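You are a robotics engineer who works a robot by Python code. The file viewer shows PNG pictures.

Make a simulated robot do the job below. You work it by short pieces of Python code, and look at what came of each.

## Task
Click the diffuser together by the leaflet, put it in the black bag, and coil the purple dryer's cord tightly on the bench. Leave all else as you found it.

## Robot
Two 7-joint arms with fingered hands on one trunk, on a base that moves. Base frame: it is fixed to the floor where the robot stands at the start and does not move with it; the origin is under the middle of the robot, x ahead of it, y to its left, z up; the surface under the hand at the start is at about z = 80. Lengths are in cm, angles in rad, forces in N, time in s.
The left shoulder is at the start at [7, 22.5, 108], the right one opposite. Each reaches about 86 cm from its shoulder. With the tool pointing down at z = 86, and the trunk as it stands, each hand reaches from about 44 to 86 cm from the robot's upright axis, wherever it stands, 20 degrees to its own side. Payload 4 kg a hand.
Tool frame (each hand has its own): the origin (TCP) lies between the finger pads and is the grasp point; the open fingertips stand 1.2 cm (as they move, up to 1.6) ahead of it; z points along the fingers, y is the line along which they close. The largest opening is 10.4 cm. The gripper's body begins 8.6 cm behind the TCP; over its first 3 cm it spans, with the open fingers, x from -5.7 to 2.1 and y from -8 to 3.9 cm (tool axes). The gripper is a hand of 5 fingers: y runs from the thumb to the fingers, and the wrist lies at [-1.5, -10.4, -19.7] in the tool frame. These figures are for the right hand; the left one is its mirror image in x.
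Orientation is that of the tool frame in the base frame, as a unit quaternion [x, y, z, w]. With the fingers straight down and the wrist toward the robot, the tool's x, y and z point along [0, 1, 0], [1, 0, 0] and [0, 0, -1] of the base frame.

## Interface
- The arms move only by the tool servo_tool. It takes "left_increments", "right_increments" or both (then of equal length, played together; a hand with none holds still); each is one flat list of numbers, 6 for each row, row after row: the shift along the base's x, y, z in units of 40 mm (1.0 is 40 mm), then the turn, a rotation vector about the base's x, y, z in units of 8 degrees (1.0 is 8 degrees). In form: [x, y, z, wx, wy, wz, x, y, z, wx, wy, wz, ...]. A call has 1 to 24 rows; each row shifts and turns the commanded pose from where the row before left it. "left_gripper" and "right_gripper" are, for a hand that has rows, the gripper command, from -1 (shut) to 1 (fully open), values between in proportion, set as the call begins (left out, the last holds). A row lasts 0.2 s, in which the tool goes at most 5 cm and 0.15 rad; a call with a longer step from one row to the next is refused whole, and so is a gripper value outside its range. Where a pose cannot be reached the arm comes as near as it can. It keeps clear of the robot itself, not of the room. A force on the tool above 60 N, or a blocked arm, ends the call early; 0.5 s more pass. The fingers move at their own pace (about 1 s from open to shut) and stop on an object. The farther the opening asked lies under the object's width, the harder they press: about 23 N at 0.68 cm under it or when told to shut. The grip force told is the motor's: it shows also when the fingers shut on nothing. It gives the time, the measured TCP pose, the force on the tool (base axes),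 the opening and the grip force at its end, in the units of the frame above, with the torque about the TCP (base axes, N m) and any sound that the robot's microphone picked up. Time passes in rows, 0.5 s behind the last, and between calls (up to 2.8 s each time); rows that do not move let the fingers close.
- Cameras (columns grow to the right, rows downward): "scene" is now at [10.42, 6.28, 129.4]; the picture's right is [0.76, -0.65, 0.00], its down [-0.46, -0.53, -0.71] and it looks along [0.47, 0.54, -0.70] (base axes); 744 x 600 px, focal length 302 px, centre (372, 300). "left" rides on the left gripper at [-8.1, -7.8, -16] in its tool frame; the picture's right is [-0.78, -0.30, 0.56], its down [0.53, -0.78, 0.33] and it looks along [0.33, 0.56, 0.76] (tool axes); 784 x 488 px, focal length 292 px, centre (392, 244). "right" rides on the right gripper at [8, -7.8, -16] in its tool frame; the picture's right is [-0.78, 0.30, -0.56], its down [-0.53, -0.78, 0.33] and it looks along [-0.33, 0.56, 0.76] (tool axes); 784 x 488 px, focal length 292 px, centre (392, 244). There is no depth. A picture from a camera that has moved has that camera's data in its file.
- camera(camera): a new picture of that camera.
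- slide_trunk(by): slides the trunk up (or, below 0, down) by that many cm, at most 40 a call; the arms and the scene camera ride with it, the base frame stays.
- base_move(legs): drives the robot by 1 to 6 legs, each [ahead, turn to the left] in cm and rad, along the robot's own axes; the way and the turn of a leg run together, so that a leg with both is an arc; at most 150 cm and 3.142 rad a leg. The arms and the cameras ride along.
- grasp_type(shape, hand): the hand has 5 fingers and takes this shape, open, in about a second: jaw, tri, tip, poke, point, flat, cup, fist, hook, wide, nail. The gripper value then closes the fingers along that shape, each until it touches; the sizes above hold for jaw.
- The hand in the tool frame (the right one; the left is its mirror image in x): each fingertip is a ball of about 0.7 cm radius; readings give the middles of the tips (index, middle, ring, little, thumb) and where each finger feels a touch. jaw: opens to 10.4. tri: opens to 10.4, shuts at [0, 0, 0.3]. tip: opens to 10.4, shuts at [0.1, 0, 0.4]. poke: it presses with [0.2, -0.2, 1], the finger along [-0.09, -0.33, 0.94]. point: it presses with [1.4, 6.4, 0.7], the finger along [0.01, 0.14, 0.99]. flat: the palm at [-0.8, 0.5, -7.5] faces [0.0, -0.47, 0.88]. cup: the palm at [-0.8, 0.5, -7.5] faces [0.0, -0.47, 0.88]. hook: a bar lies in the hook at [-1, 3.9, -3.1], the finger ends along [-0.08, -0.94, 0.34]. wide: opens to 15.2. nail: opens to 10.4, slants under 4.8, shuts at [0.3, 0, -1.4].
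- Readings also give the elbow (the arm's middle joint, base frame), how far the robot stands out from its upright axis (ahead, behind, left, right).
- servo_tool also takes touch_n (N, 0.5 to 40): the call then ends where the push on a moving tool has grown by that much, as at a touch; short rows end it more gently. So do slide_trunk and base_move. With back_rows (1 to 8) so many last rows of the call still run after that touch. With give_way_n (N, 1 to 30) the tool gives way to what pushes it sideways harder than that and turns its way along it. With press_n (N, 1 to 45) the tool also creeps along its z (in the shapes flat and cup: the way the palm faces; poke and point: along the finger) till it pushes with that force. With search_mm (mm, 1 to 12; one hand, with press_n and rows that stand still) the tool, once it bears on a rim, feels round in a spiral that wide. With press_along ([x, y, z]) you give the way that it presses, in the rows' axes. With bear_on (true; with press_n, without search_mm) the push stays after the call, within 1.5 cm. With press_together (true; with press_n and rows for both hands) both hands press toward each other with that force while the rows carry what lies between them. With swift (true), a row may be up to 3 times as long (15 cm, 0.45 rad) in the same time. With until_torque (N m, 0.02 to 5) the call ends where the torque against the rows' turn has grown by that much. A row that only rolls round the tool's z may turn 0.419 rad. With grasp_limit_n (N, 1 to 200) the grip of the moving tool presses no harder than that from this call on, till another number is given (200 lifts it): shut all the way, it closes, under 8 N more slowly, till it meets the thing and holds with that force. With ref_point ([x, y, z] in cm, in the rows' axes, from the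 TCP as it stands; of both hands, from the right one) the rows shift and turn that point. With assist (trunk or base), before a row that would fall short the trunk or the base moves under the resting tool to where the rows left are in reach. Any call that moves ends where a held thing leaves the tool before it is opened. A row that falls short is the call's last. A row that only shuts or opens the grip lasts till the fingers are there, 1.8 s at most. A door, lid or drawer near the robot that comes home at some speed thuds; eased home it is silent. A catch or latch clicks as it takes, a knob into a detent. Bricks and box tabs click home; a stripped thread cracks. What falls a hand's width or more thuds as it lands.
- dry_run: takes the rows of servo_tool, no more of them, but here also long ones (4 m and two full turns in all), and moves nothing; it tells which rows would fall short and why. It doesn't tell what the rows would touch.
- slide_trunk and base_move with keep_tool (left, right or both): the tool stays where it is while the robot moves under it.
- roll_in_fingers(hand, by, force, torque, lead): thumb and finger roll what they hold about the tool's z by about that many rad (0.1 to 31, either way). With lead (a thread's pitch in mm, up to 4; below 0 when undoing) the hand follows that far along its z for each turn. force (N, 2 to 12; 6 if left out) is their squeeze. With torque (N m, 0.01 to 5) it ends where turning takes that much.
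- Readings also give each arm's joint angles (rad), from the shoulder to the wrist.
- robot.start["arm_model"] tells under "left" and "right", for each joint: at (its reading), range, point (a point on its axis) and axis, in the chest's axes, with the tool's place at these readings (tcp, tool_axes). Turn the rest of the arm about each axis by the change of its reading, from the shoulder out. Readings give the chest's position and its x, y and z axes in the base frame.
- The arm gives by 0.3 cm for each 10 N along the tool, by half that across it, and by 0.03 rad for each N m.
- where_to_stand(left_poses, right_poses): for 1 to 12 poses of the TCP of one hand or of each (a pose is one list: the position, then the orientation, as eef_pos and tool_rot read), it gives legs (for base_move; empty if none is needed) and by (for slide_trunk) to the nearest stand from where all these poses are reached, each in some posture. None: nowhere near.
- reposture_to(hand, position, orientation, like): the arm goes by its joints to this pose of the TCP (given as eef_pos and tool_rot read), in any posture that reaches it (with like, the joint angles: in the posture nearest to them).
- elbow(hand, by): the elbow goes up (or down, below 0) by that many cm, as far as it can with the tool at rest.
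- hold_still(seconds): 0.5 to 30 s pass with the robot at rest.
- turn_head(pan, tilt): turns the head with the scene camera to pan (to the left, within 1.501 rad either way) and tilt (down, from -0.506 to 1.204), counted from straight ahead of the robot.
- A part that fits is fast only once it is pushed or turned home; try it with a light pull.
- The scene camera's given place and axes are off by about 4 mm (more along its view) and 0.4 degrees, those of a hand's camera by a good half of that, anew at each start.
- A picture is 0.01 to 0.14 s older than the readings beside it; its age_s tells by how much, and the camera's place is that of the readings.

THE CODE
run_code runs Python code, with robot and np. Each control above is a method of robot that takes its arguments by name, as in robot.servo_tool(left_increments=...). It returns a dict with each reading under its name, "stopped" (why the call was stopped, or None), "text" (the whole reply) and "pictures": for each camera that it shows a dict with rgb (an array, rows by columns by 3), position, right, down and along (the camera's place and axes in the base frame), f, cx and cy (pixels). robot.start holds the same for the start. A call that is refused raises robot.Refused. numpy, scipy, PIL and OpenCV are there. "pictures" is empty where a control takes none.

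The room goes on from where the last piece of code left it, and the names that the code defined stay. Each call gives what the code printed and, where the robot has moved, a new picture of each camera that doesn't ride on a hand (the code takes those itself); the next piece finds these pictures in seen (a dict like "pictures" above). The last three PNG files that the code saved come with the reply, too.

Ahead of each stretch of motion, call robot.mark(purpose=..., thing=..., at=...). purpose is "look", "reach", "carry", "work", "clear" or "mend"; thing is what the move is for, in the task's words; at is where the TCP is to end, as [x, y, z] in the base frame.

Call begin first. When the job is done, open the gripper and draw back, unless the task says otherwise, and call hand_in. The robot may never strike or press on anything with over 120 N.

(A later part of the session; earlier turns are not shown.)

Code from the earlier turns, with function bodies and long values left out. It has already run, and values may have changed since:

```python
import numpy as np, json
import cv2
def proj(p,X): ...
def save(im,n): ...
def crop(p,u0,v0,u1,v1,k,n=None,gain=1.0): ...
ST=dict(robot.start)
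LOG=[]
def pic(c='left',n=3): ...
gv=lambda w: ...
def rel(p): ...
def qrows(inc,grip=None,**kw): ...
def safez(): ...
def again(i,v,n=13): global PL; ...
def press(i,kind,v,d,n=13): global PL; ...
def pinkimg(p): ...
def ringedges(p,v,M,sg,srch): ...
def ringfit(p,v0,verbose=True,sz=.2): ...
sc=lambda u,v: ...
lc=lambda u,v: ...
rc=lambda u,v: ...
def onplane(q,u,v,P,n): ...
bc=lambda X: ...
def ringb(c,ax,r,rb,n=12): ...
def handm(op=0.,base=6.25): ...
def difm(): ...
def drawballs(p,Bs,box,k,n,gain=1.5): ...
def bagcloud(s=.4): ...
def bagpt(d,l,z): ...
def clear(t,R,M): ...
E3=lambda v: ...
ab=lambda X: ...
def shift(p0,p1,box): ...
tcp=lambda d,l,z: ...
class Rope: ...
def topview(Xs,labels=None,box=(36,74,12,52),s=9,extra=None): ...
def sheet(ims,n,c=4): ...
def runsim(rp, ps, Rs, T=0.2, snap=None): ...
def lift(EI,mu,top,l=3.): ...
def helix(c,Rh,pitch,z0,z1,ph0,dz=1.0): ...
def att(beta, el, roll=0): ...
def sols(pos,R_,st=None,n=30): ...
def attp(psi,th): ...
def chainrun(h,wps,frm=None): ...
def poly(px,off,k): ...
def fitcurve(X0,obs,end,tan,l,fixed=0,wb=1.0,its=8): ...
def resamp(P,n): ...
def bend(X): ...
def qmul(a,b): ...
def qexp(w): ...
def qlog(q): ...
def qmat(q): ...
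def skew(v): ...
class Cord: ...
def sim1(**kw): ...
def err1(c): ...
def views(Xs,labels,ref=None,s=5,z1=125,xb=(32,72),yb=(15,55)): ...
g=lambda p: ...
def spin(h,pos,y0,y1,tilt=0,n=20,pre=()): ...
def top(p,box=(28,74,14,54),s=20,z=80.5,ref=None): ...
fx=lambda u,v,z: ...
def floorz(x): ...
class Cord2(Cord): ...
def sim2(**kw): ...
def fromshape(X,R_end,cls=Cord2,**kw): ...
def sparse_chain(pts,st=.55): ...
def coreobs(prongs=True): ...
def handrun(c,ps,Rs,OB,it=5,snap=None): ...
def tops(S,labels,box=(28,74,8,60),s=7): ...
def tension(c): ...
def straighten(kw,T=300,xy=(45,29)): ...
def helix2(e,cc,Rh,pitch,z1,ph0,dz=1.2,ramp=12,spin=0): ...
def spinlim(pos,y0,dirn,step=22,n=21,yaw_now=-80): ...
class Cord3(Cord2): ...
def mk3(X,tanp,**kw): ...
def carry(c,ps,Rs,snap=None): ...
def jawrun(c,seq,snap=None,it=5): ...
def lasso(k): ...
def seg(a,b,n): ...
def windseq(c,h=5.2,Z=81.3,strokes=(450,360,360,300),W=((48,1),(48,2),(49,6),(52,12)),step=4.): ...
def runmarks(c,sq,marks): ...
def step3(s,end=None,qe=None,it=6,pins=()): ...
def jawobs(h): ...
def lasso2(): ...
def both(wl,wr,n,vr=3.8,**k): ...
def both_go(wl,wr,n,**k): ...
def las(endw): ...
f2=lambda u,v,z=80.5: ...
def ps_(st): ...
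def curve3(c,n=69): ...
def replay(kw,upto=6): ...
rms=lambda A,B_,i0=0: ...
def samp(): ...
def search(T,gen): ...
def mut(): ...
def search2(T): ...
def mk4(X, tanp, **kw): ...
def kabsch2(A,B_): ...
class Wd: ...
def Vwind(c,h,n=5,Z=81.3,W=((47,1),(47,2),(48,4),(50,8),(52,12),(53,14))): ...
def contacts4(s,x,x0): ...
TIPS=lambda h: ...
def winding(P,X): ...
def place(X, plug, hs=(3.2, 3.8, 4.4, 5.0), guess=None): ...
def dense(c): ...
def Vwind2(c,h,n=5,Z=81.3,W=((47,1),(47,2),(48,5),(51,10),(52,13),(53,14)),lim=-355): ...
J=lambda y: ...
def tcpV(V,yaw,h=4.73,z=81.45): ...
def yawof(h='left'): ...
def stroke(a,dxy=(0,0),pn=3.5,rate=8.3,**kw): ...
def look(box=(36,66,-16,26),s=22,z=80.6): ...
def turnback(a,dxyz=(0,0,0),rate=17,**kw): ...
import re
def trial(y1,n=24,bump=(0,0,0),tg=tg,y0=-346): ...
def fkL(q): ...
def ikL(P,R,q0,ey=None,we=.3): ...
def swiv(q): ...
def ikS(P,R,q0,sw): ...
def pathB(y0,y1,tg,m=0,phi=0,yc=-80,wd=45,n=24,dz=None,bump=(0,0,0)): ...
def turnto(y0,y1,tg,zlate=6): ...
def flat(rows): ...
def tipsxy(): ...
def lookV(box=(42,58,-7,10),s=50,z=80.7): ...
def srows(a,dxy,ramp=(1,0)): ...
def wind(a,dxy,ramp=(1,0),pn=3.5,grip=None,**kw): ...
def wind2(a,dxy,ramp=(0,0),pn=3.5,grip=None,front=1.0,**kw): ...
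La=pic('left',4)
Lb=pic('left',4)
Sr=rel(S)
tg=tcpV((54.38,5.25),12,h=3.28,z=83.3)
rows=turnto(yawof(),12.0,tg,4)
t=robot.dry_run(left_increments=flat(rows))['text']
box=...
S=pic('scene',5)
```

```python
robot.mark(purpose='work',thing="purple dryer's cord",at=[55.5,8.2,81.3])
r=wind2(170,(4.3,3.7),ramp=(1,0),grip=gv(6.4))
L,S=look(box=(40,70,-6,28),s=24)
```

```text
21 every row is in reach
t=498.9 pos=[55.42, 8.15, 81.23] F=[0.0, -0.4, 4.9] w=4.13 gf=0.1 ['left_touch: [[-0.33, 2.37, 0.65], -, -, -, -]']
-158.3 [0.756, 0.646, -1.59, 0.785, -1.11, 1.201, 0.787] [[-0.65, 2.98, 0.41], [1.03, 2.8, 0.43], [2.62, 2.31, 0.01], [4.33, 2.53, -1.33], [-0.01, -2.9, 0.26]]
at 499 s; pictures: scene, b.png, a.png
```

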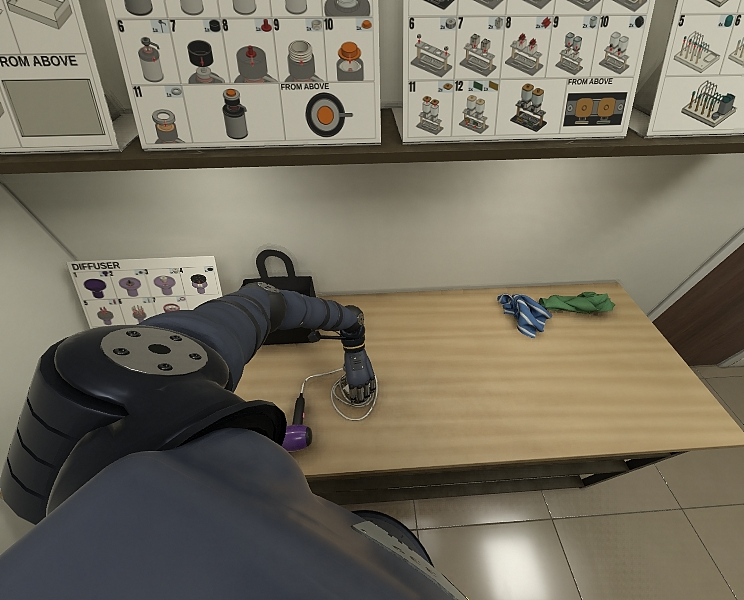

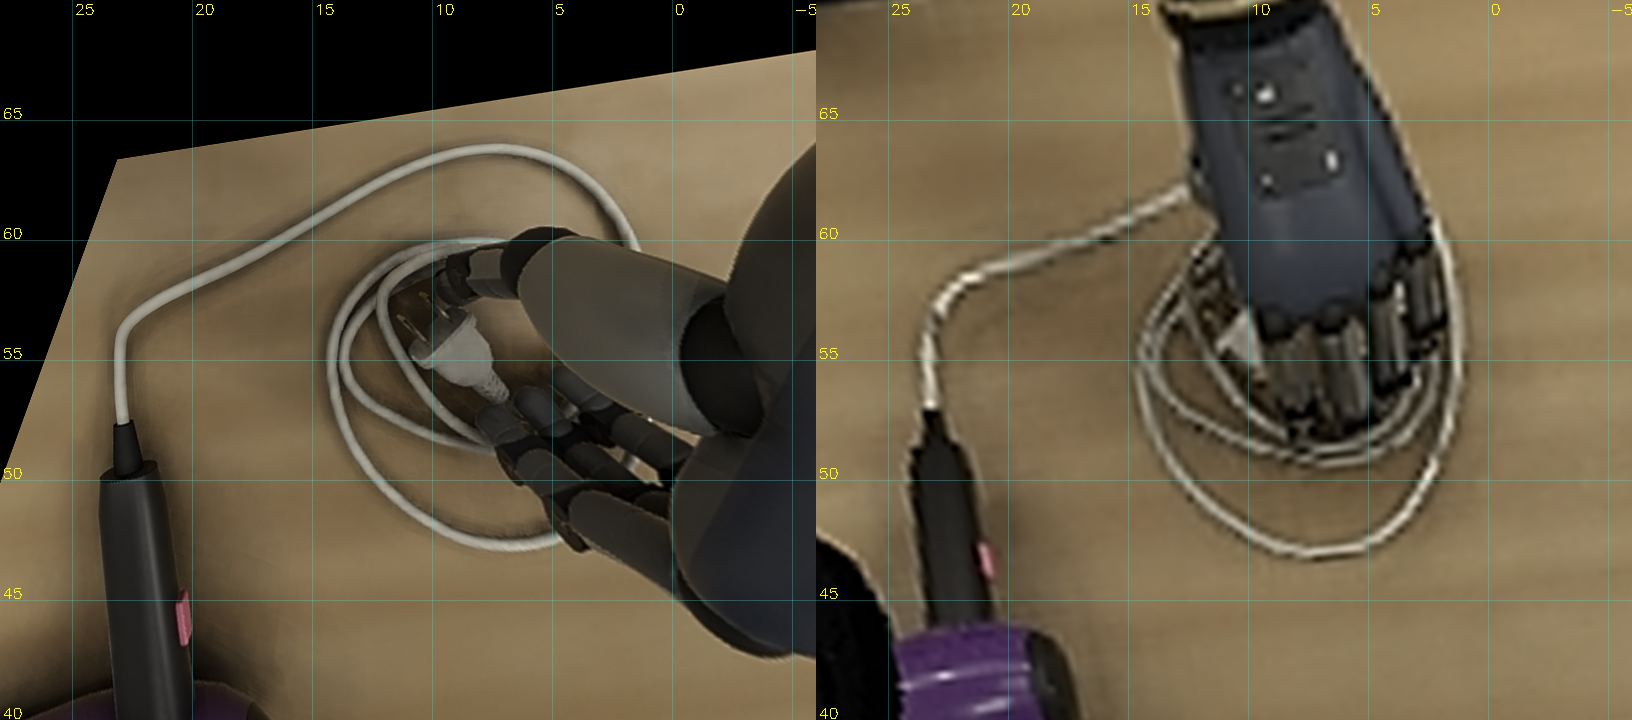

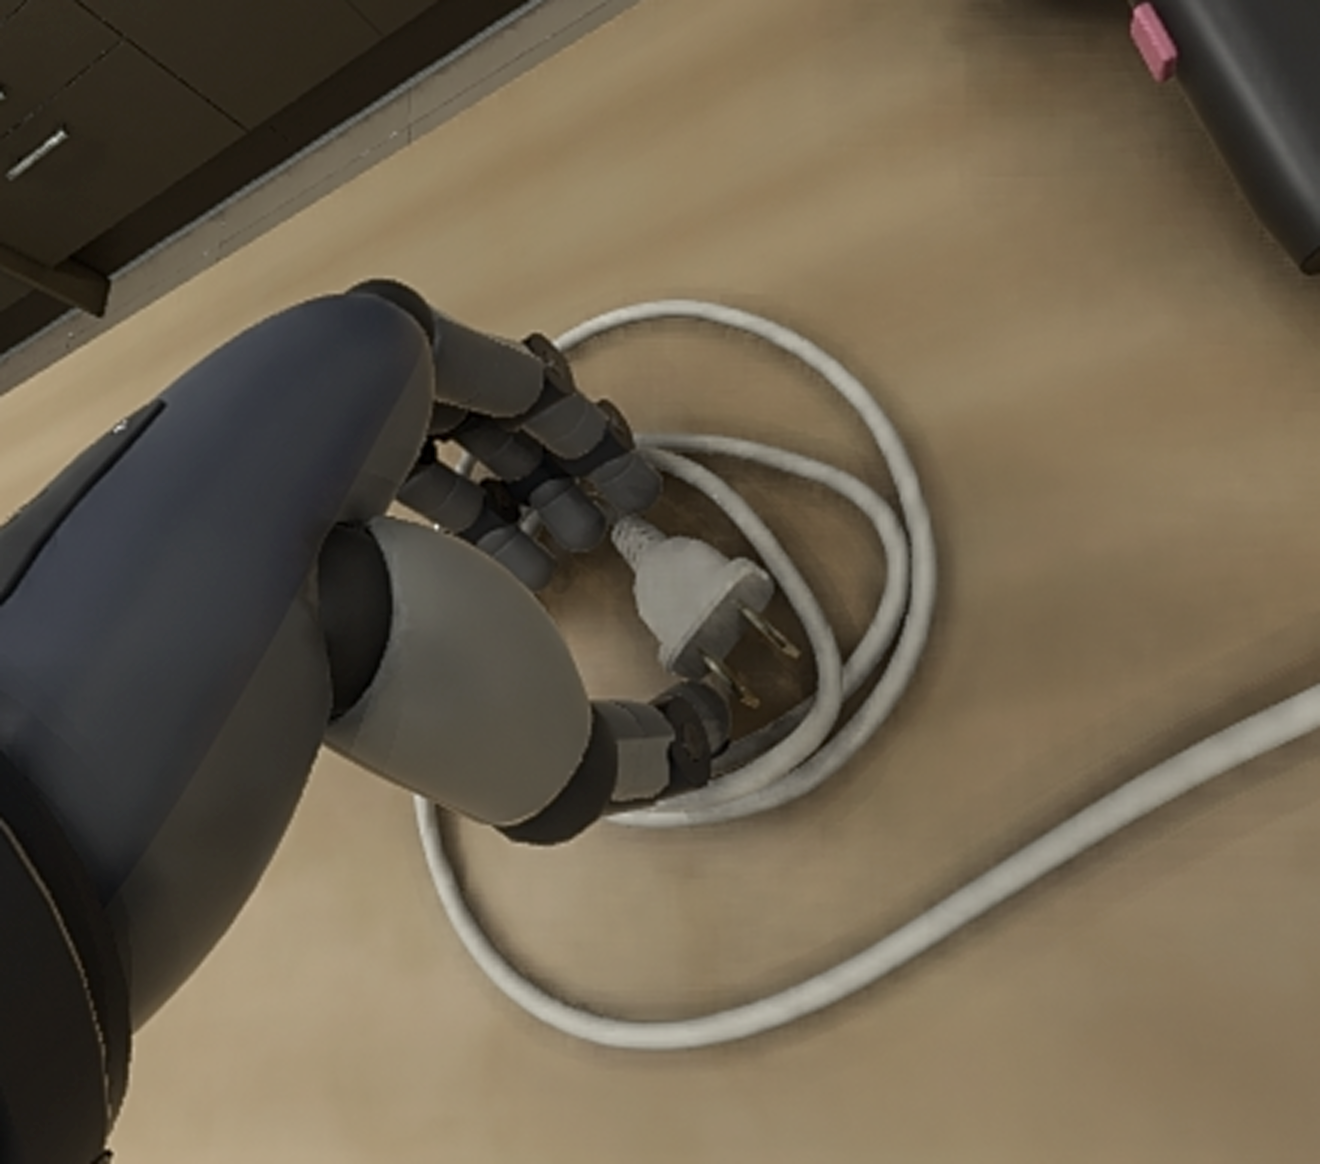

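```python
print(LOG[-1]);print([ (re.findall(r'left_gripper_width: ([^\n]*)',t),re.findall(r'left_finger_force: ([^\n]*)',t)) for t in LOG[-14:]])
```

```text
time_s: 498.9
left_eef_pos: [55.42, 8.15, 81.23]
left_tool_rot: [0.827, -0.561, -0.029, -0.015]
left_wrist_force: [0.0, -0.4, 4.9]
left_moment: [-0.09, 0.11, 0.07]
left_gripper_width: 4.13
left_finger_force: 0.1
left_shape: jaw
left_fingertips: [[-0.65, 2.98, 0.41], [1.03, 2.8, 0.43], [2.62, 2.31, 0.01], [4.33, 2.53, -1.33], [-0.01, -2.9, 0.26]]
left_touch: [[-0.33, 2.37, 0.65], -, -, -, -]
left_joint angles: [0.756, 0.646, -1.59, 0.785, -1.11, 1.201, 0.787]
left_elbow: [49.17, 22.11, 123.85]
right_eef_pos: [9.15, -57.51, 107.97]
right_tool_rot: [0.71, 0.705, -0.001, 0.001]
right_wrist_force: [0.4, 0.1, -0.4]
right_moment: [-0.02, -0.01, 0.02]
right_gripper_width: 10.38
right_finger_force: 0.0
right_shape: jaw
right_fingertips: [[0.53, 5.79, 0.33], [-1.09, 5.98, 0.41], [-2.74, 5.92, 0.01], [-4.3, 5.69, -1.87], [0.05, -5.93, 0.18]]
right_joint angles: [-0.358, 2.084, -0.859, 1.95, -2.119, -0.429, -2.742]
right_elbow: [-8.17, -51.44, 157.13]
left joints allow a turn about the tool's z of: [3.316, -5.585]
trunk travel left (down, up): [-93.2, 0.8]
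robot x, y, heading: [6.53, -0.14, -0.533]
stands out: [52.4, 27.0, 47.0, 60.8]
chest position: [6.55, -0.13, 143.74]
chest axes: [[0.862, -0.5069, 0.0001], [0.5069, 0.862, 0.0004], [-0.0003, -0.0003, 1.0]]
head pan, tilt: [0.649, 0.85]
[(['7.94'], ['0.1']), (['7.99'], ['0.1']), (['6.8'], ['0.2']), (['6.44'], ['0.1']), (['6.47'], ['0.0']), (['6.67'], ['0.5']), (['6.53'], ['0.6']), (['6.18'], ['1.0']), (['5.7'], ['0.0']), (['5.72'], ['0.0']), (['5.72'], ['0.1']), (['5.02'], ['0.0']), (['4.95'], ['0.1']), (['4.13'], ['0.1'])]
at 499 s; pictures: none, as the robot has not moved
```

```python
robot.mark(purpose='work',thing="purple dryer's cord",at=[56.6,11.6,81.3])
r=wind2(85,(1.2,3.5),ramp=(1,0),grip=gv(4.6),grasp_limit_n=200)
L,S=look(box=(42,70,-2,28),s=28)
```

```text
11 every row is in reach
t=501.6 pos=[56.61, 11.7, 81.32] F=[-0.9, -1.5, 4.4] w=4.53 gf=0.0 ['left_touch: [[-0.35, 2.65, 0.65], -, -, -, -]']
116.6 [0.925, 0.567, -1.993, 1.066, -1.756, 1.309, 0.159] [[-0.63, 3.01, 0.51], [1.09, 2.94, 0.4], [2.78, 3.0, 0.05], [4.12, 3.18, -1.12], [0.06, -3.15, 0.41]]
at 502 s; pictures: scene, b.png, a.png
```

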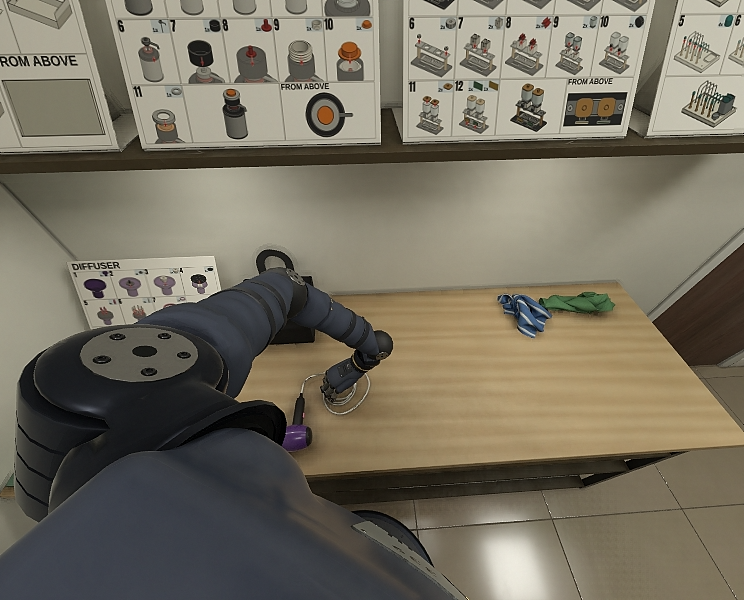

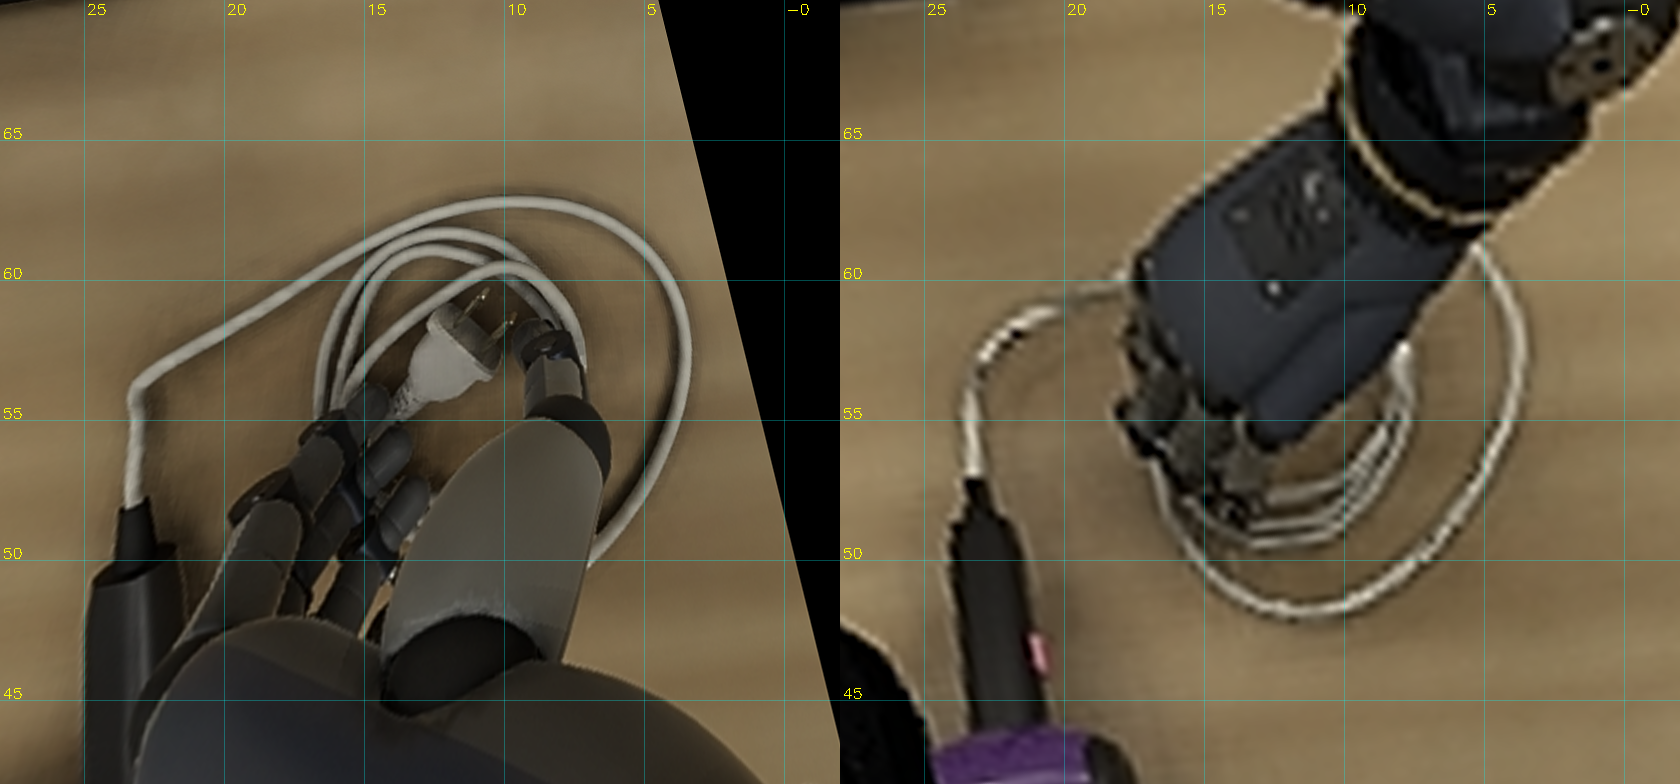

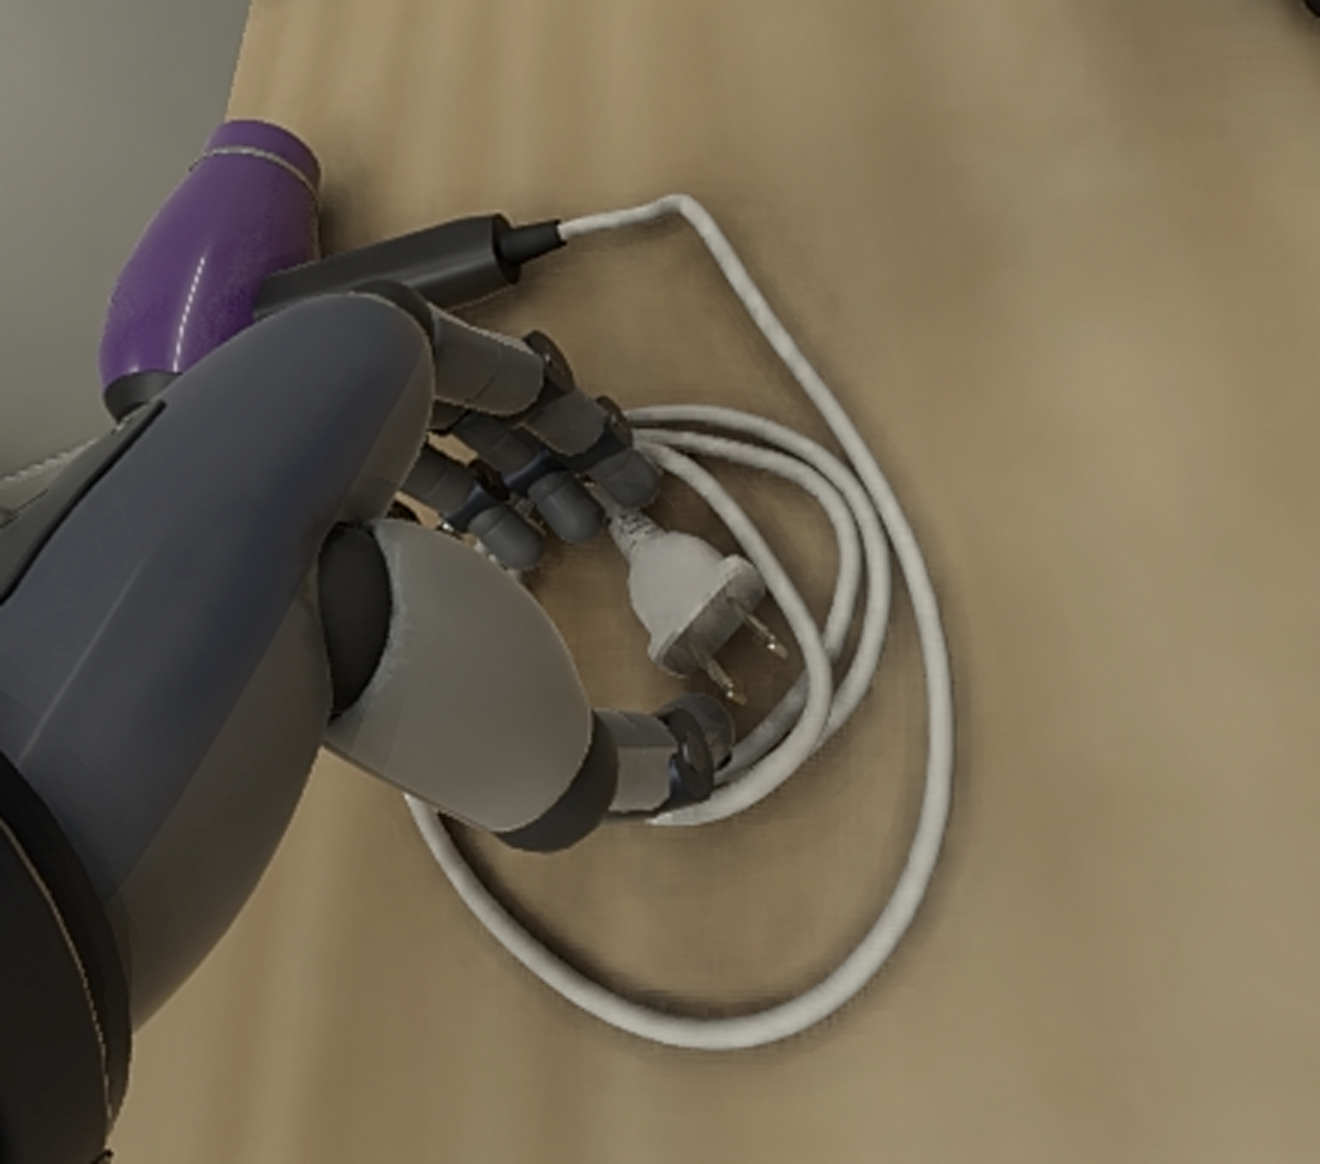

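```python
for d in ((0.2,2.0),(0.2,3.0),(0.5,4.5)):
    for a in (85,92,98,104,110):
        print(d,a,robot.dry_run(left_increments=flat(srows(a,d,(1,1))))['text'].split('\n')[0][:130])
print(ST["left joints allow a turn about the tool's z of"])
```

```text
(0.2, 2.0) 85 every row is in reach
(0.2, 2.0) 92 every row is in reach
(0.2, 2.0) 98 left hand would fall short: row 12 (row 12: joint 3, 5 at its end (1 is at the shoulder); short by 0.2 cm and 0.052 rad; another p
(0.2, 2.0) 104 left hand would fall short: row 13, 14 (row 13: joint 3, 5 at its end (1 is at the shoulder); short by 0.3 cm and 0.157 rad; anoth
(0.2, 2.0) 110 left hand would fall short: row 12, 13 (row 12: joint 3, 5 at its end (1 is at the shoulder); short by 0.2 cm and 0.105 rad; anoth
(0.2, 3.0) 85 every row is in reach
(0.2, 3.0) 92 every row is in reach
(0.2, 3.0) 98 left hand would fall short: row 12 (row 12: joint 3, 5 at its end (1 is at the shoulder); short by 0.3 cm and 0.07 rad; another po
(0.2, 3.0) 104 left hand would fall short: row 13, 14 (row 13: joint 3, 5 at its end (1 is at the shoulder); short by 0.3 cm and 0.122 rad; anoth
(0.2, 3.0) 110 left hand would fall short: row 12, 13 (row 12: joint 3, 5 at its end (1 is at the shoulder); short by 0.3 cm and 0.122 rad; anoth
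(0.5, 4.5) 85 every row is in reach
(0.5, 4.5) 92 left hand would fall short: row 12 (row 12: joint 3, 5 at its end (1 is at the shoulder); short by 0.3 cm and 0.07 rad; another po
(0.5, 4.5) 98 left hand would fall short: row 12 (row 12: joint 3, 5 at its end (1 is at the shoulder); short by 0.4 cm and 0.105 rad; another p
(0.5, 4.5) 104 left hand would fall short: row 12, 13, 14 (row 12: joint 3, 5 at its end (1 is at the shoulder); short by 0.3 cm and 0.07 rad; an
(0.5, 4.5) 110 left hand would fall short: row 12, 13, 14 (row 12: joint 3, 5 at its end (1 is at the shoulder); short by 0.5 cm and 0.157 rad; a
[1.571, -6.283]
at 502 s; pictures: scene
```

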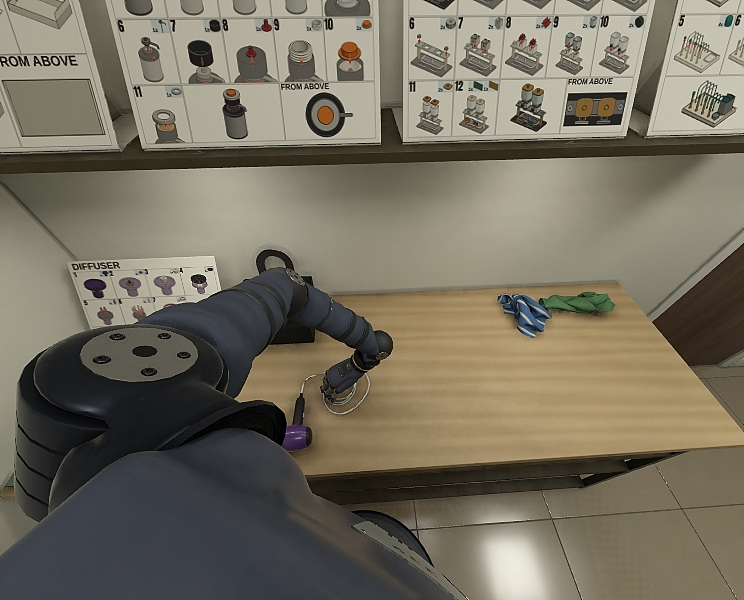

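```python
robot.mark(purpose='work',thing="purple dryer's cord",at=[56.9,14.0,81.3])
r=wind2(91,(0.3,2.3),ramp=(1,1))
L,S=look(box=(42,70,0,28),s=30)
```

```text
12 every row is in reach
t=504.6 pos=[56.96, 14.09, 81.38] F=[-1.8, 0.0, 5.6] w=4.45 gf=0.1 ['left_touch: [[-0.33, 2.67, 0.66], -, -, -, -]', 'left hand out of reach, approached as far as the arm can: row 12 (row 12: joint 3, 5 at its end (1 is at the shoulder); short by 0.0 cm and 0.0 rad)']
26.6 [1.058, 0.689, -2.517, 1.55, -2.869, 1.07, -0.155] [[-0.6, 2.95, 0.35], [1.01, 3.06, 0.36], [2.78, 3.0, 0.05], [4.12, 3.18, -1.12], [-0.05, -3.0, 0.4]]
at 505 s; pictures: scene, b.png, a.png
```

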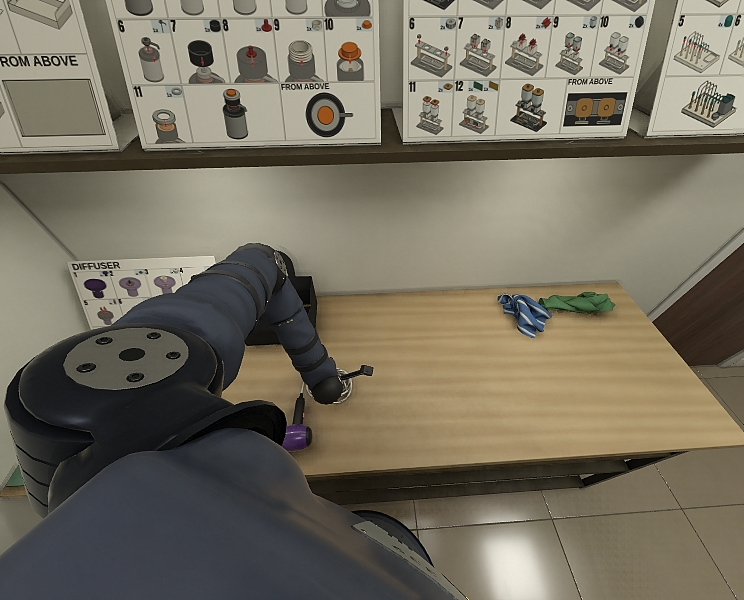

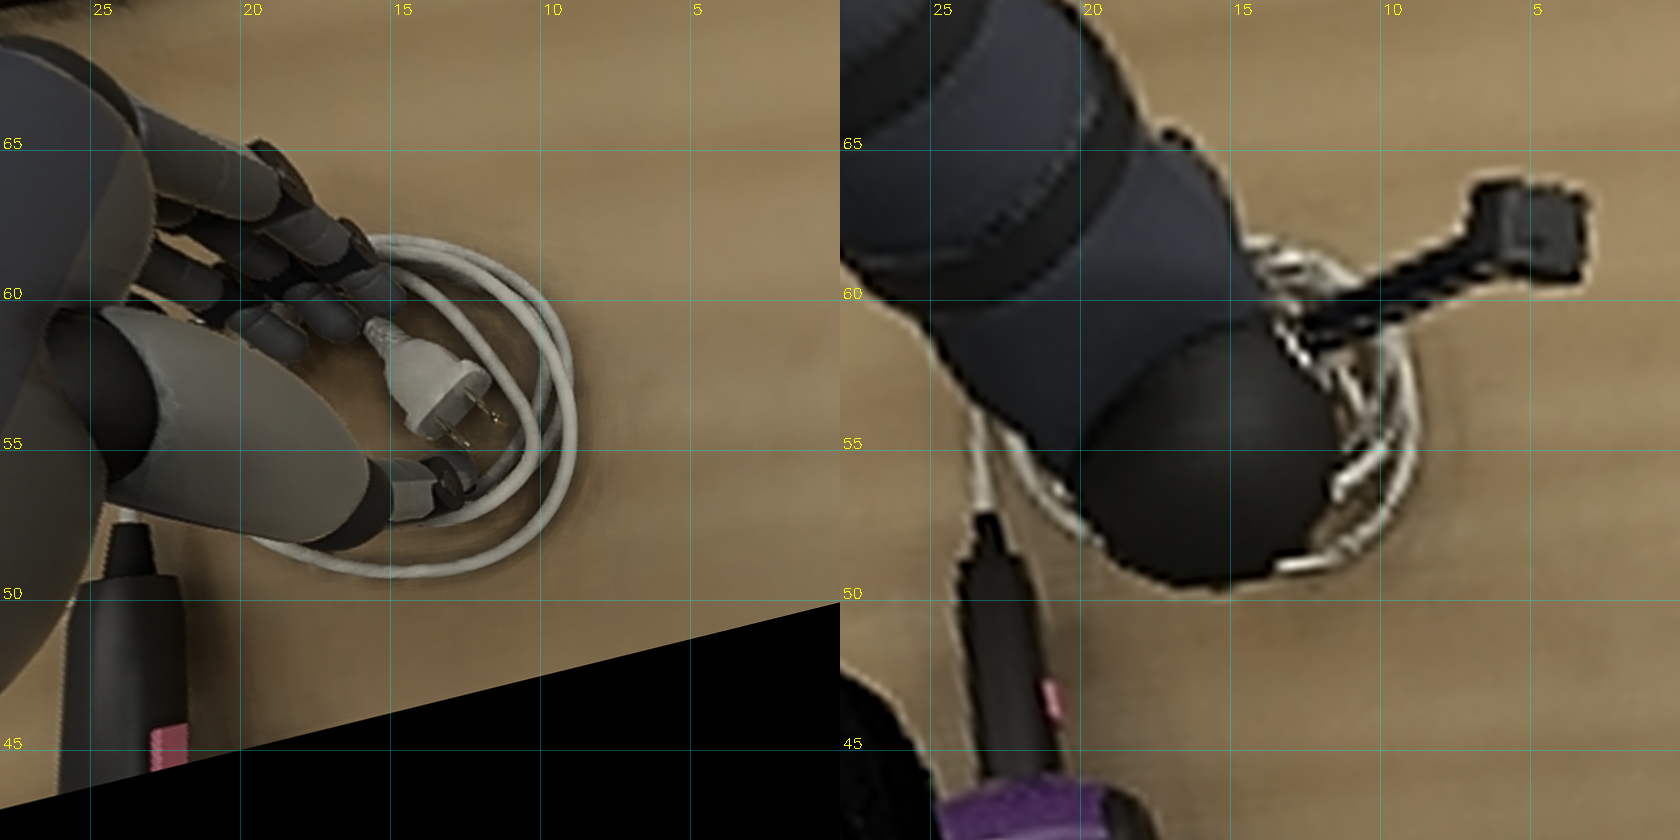

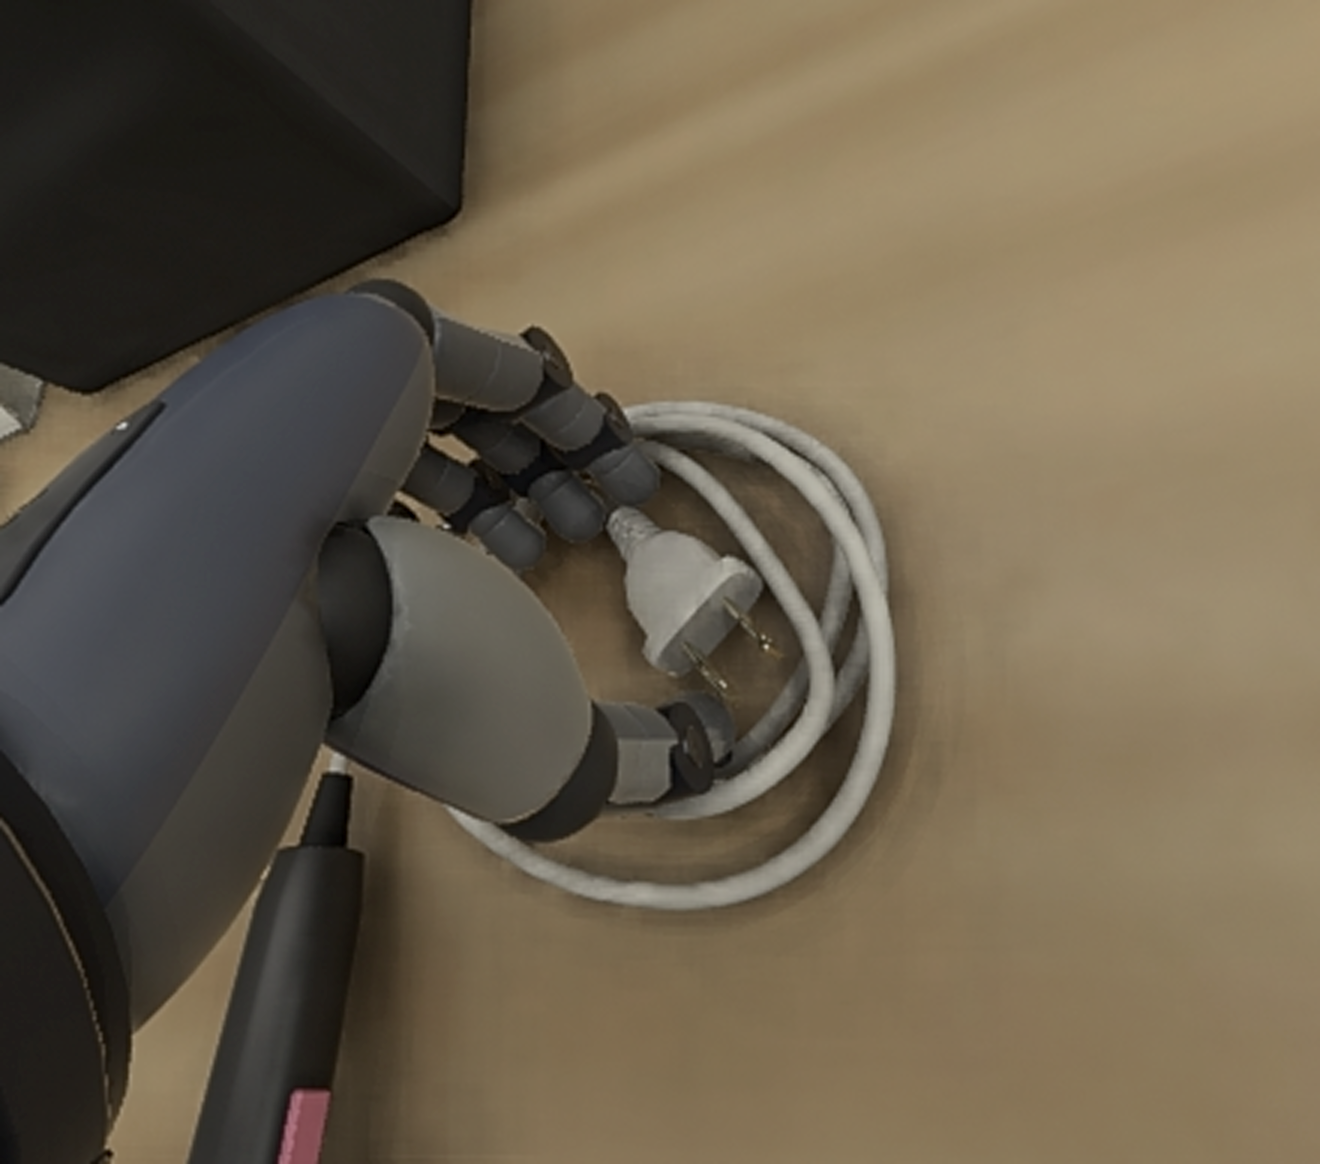

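```python
robot.mark(purpose='clear',thing="purple dryer's cord",at=[57,14.1,86.0])
r=qrows([[0,0,.25],[0,0,.45],[0,0,.7],[0,0,.9],[0,0,1.0],[0,0,.9],[0,0,.5]])
L,S=look(box=(42,70,0,28),s=30)
```

```text
t=506.6 pos=[56.91, 13.63, 85.95] F=[0.0, 0.5, -0.2] w=4.66 gf=0.1 []
at 507 s; pictures: scene, b.png, a.png
```

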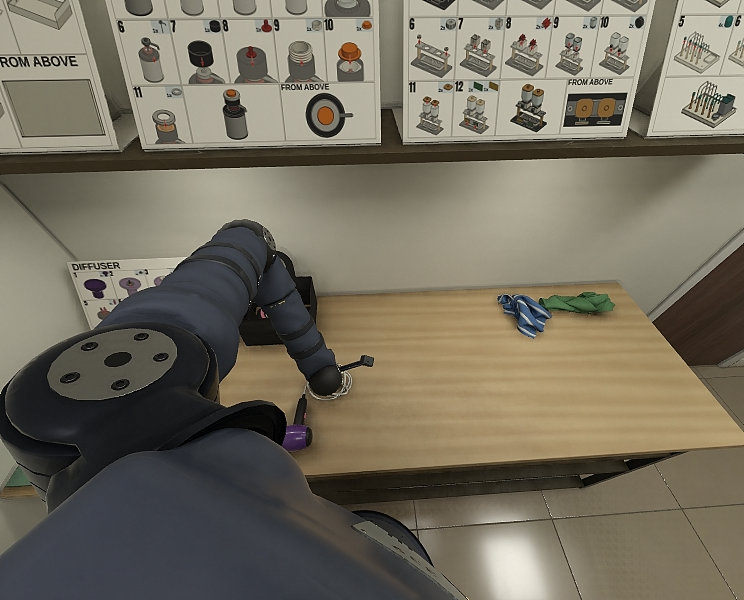

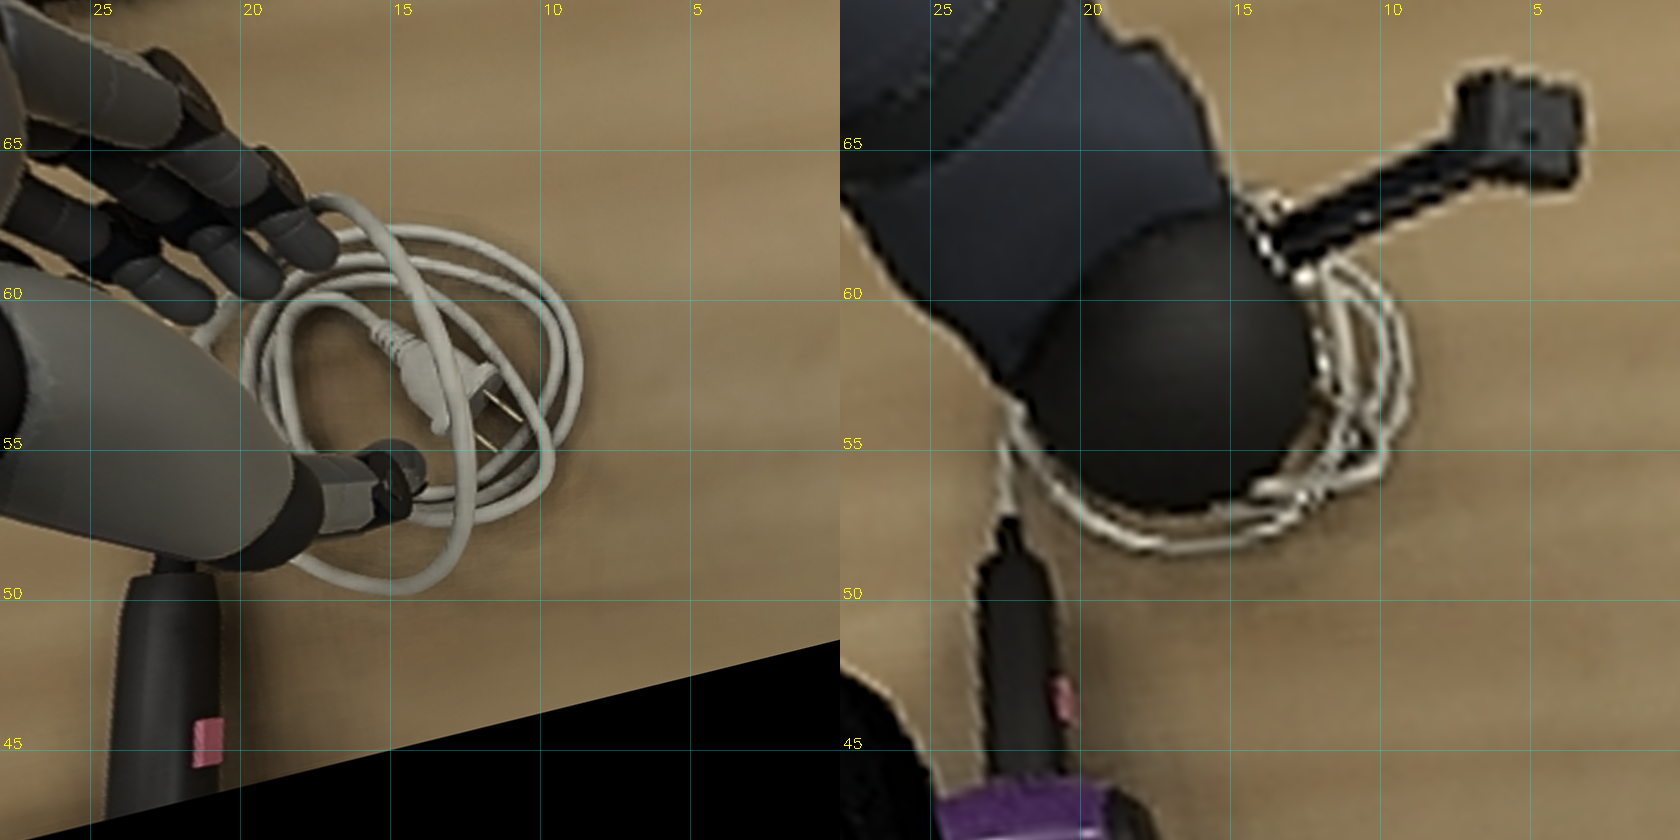

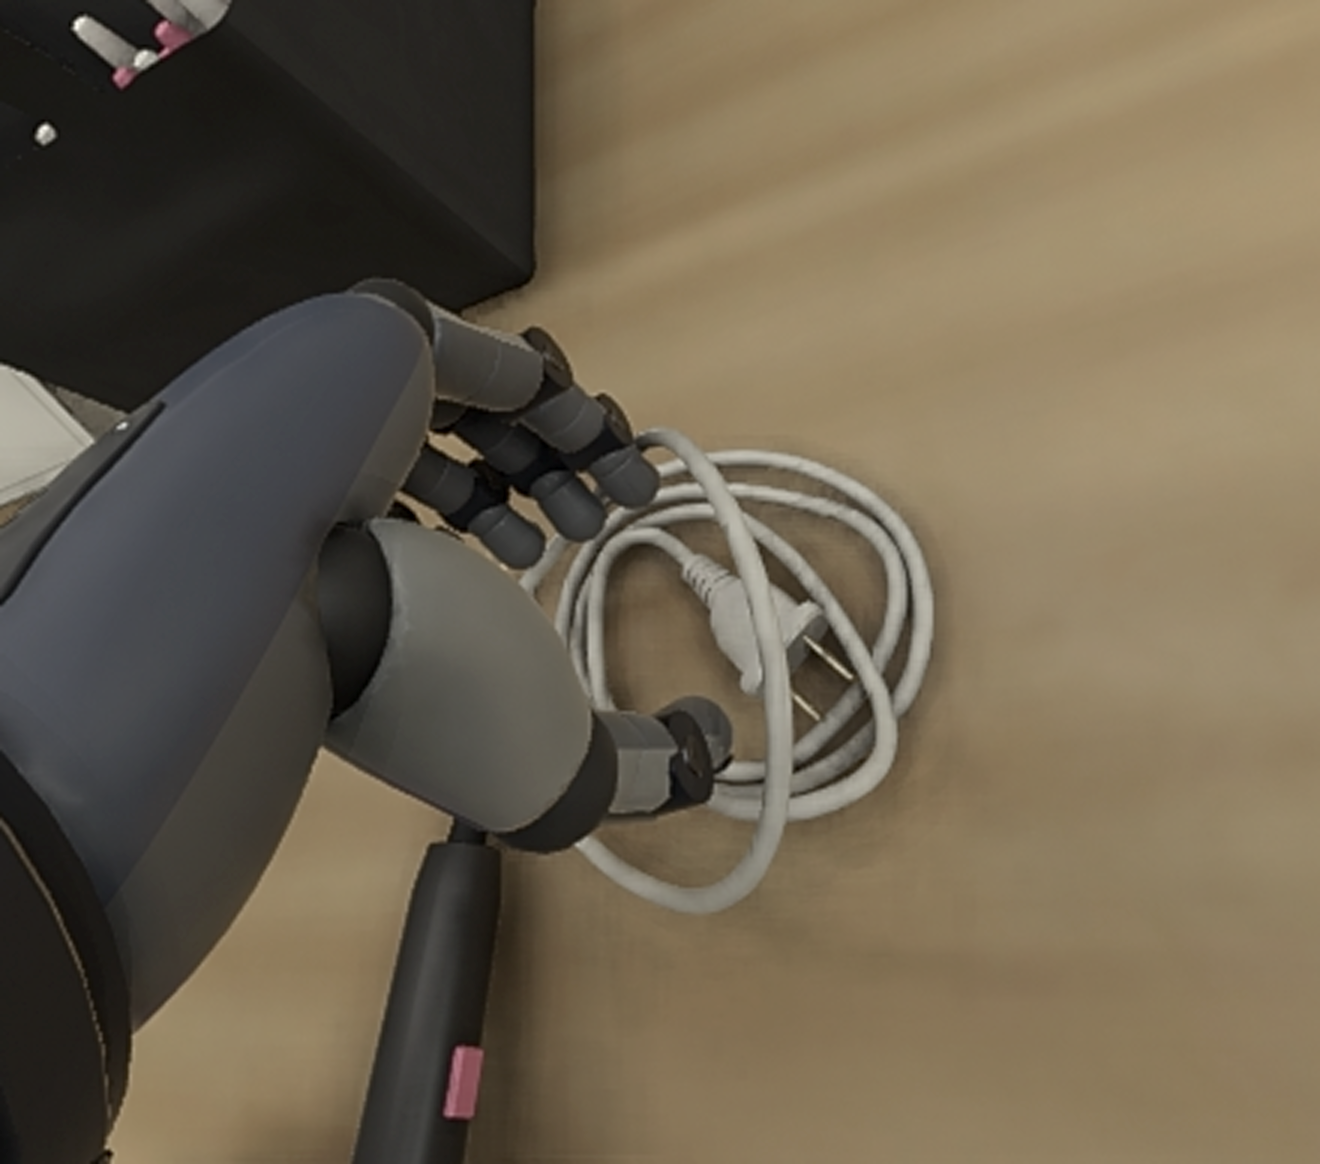

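```python
L2=pic('left',8);crop(L2,310,200,510,420,6,'a.png',1.5)
S2=pic('scene',8);crop(S2,280,345,385,455,10,'b.png',1.3)
print(tipsxy(),rel(L2)['position'],rel(S2)['position']);print(LOG[-1][:700])
```

```text
[[59.82 14.4  85.64]
 [59.15 15.95 85.4 ]
 [58.35 17.45 85.72]
 [57.88 18.8  86.8 ]
 [54.14 12.28 85.61]] [ 52.99   3.58 102.83] [ 17.99  -1.5  165.33]
time_s: 506.6
left_eef_pos: [56.91, 13.63, 85.95]
left_tool_rot: [0.525, 0.851, -0.017, 0.027]
left_wrist_force: [0.0, 0.5, -0.2]
left_moment: [-0.02, 0.02, -0.02]
left_gripper_width: 4.66
left_finger_force: 0.1
left_shape: jaw
left_fingertips: [[-0.6, 2.95, 0.35], [1.1, 3.04, 0.48], [2.78, 3.0, 0.05], [4.12, 3.18, -1.12], [0.06, -3.08, 0.34]]
left_joint angles: [1.197, 0.754, -2.573, 1.731, -2.854, 1.131, -0.173]
left_elbow: [54.35, 23.11, 133.21]
right_eef_pos: [9.09, -57.4, 107.91]
right_tool_rot: [0.71, 0.705, -0.002, 0.001]
right_wrist_force: [-0.5, 0.5, 0.6]
right_moment: [0.02, -0.02, -0.01]
right_gripper_width: 10.38
right_finger_force: 0.0
right_shape: jaw
right_fingertips: [[0.53,
at 507 s; pictures: a.png, b.png
```

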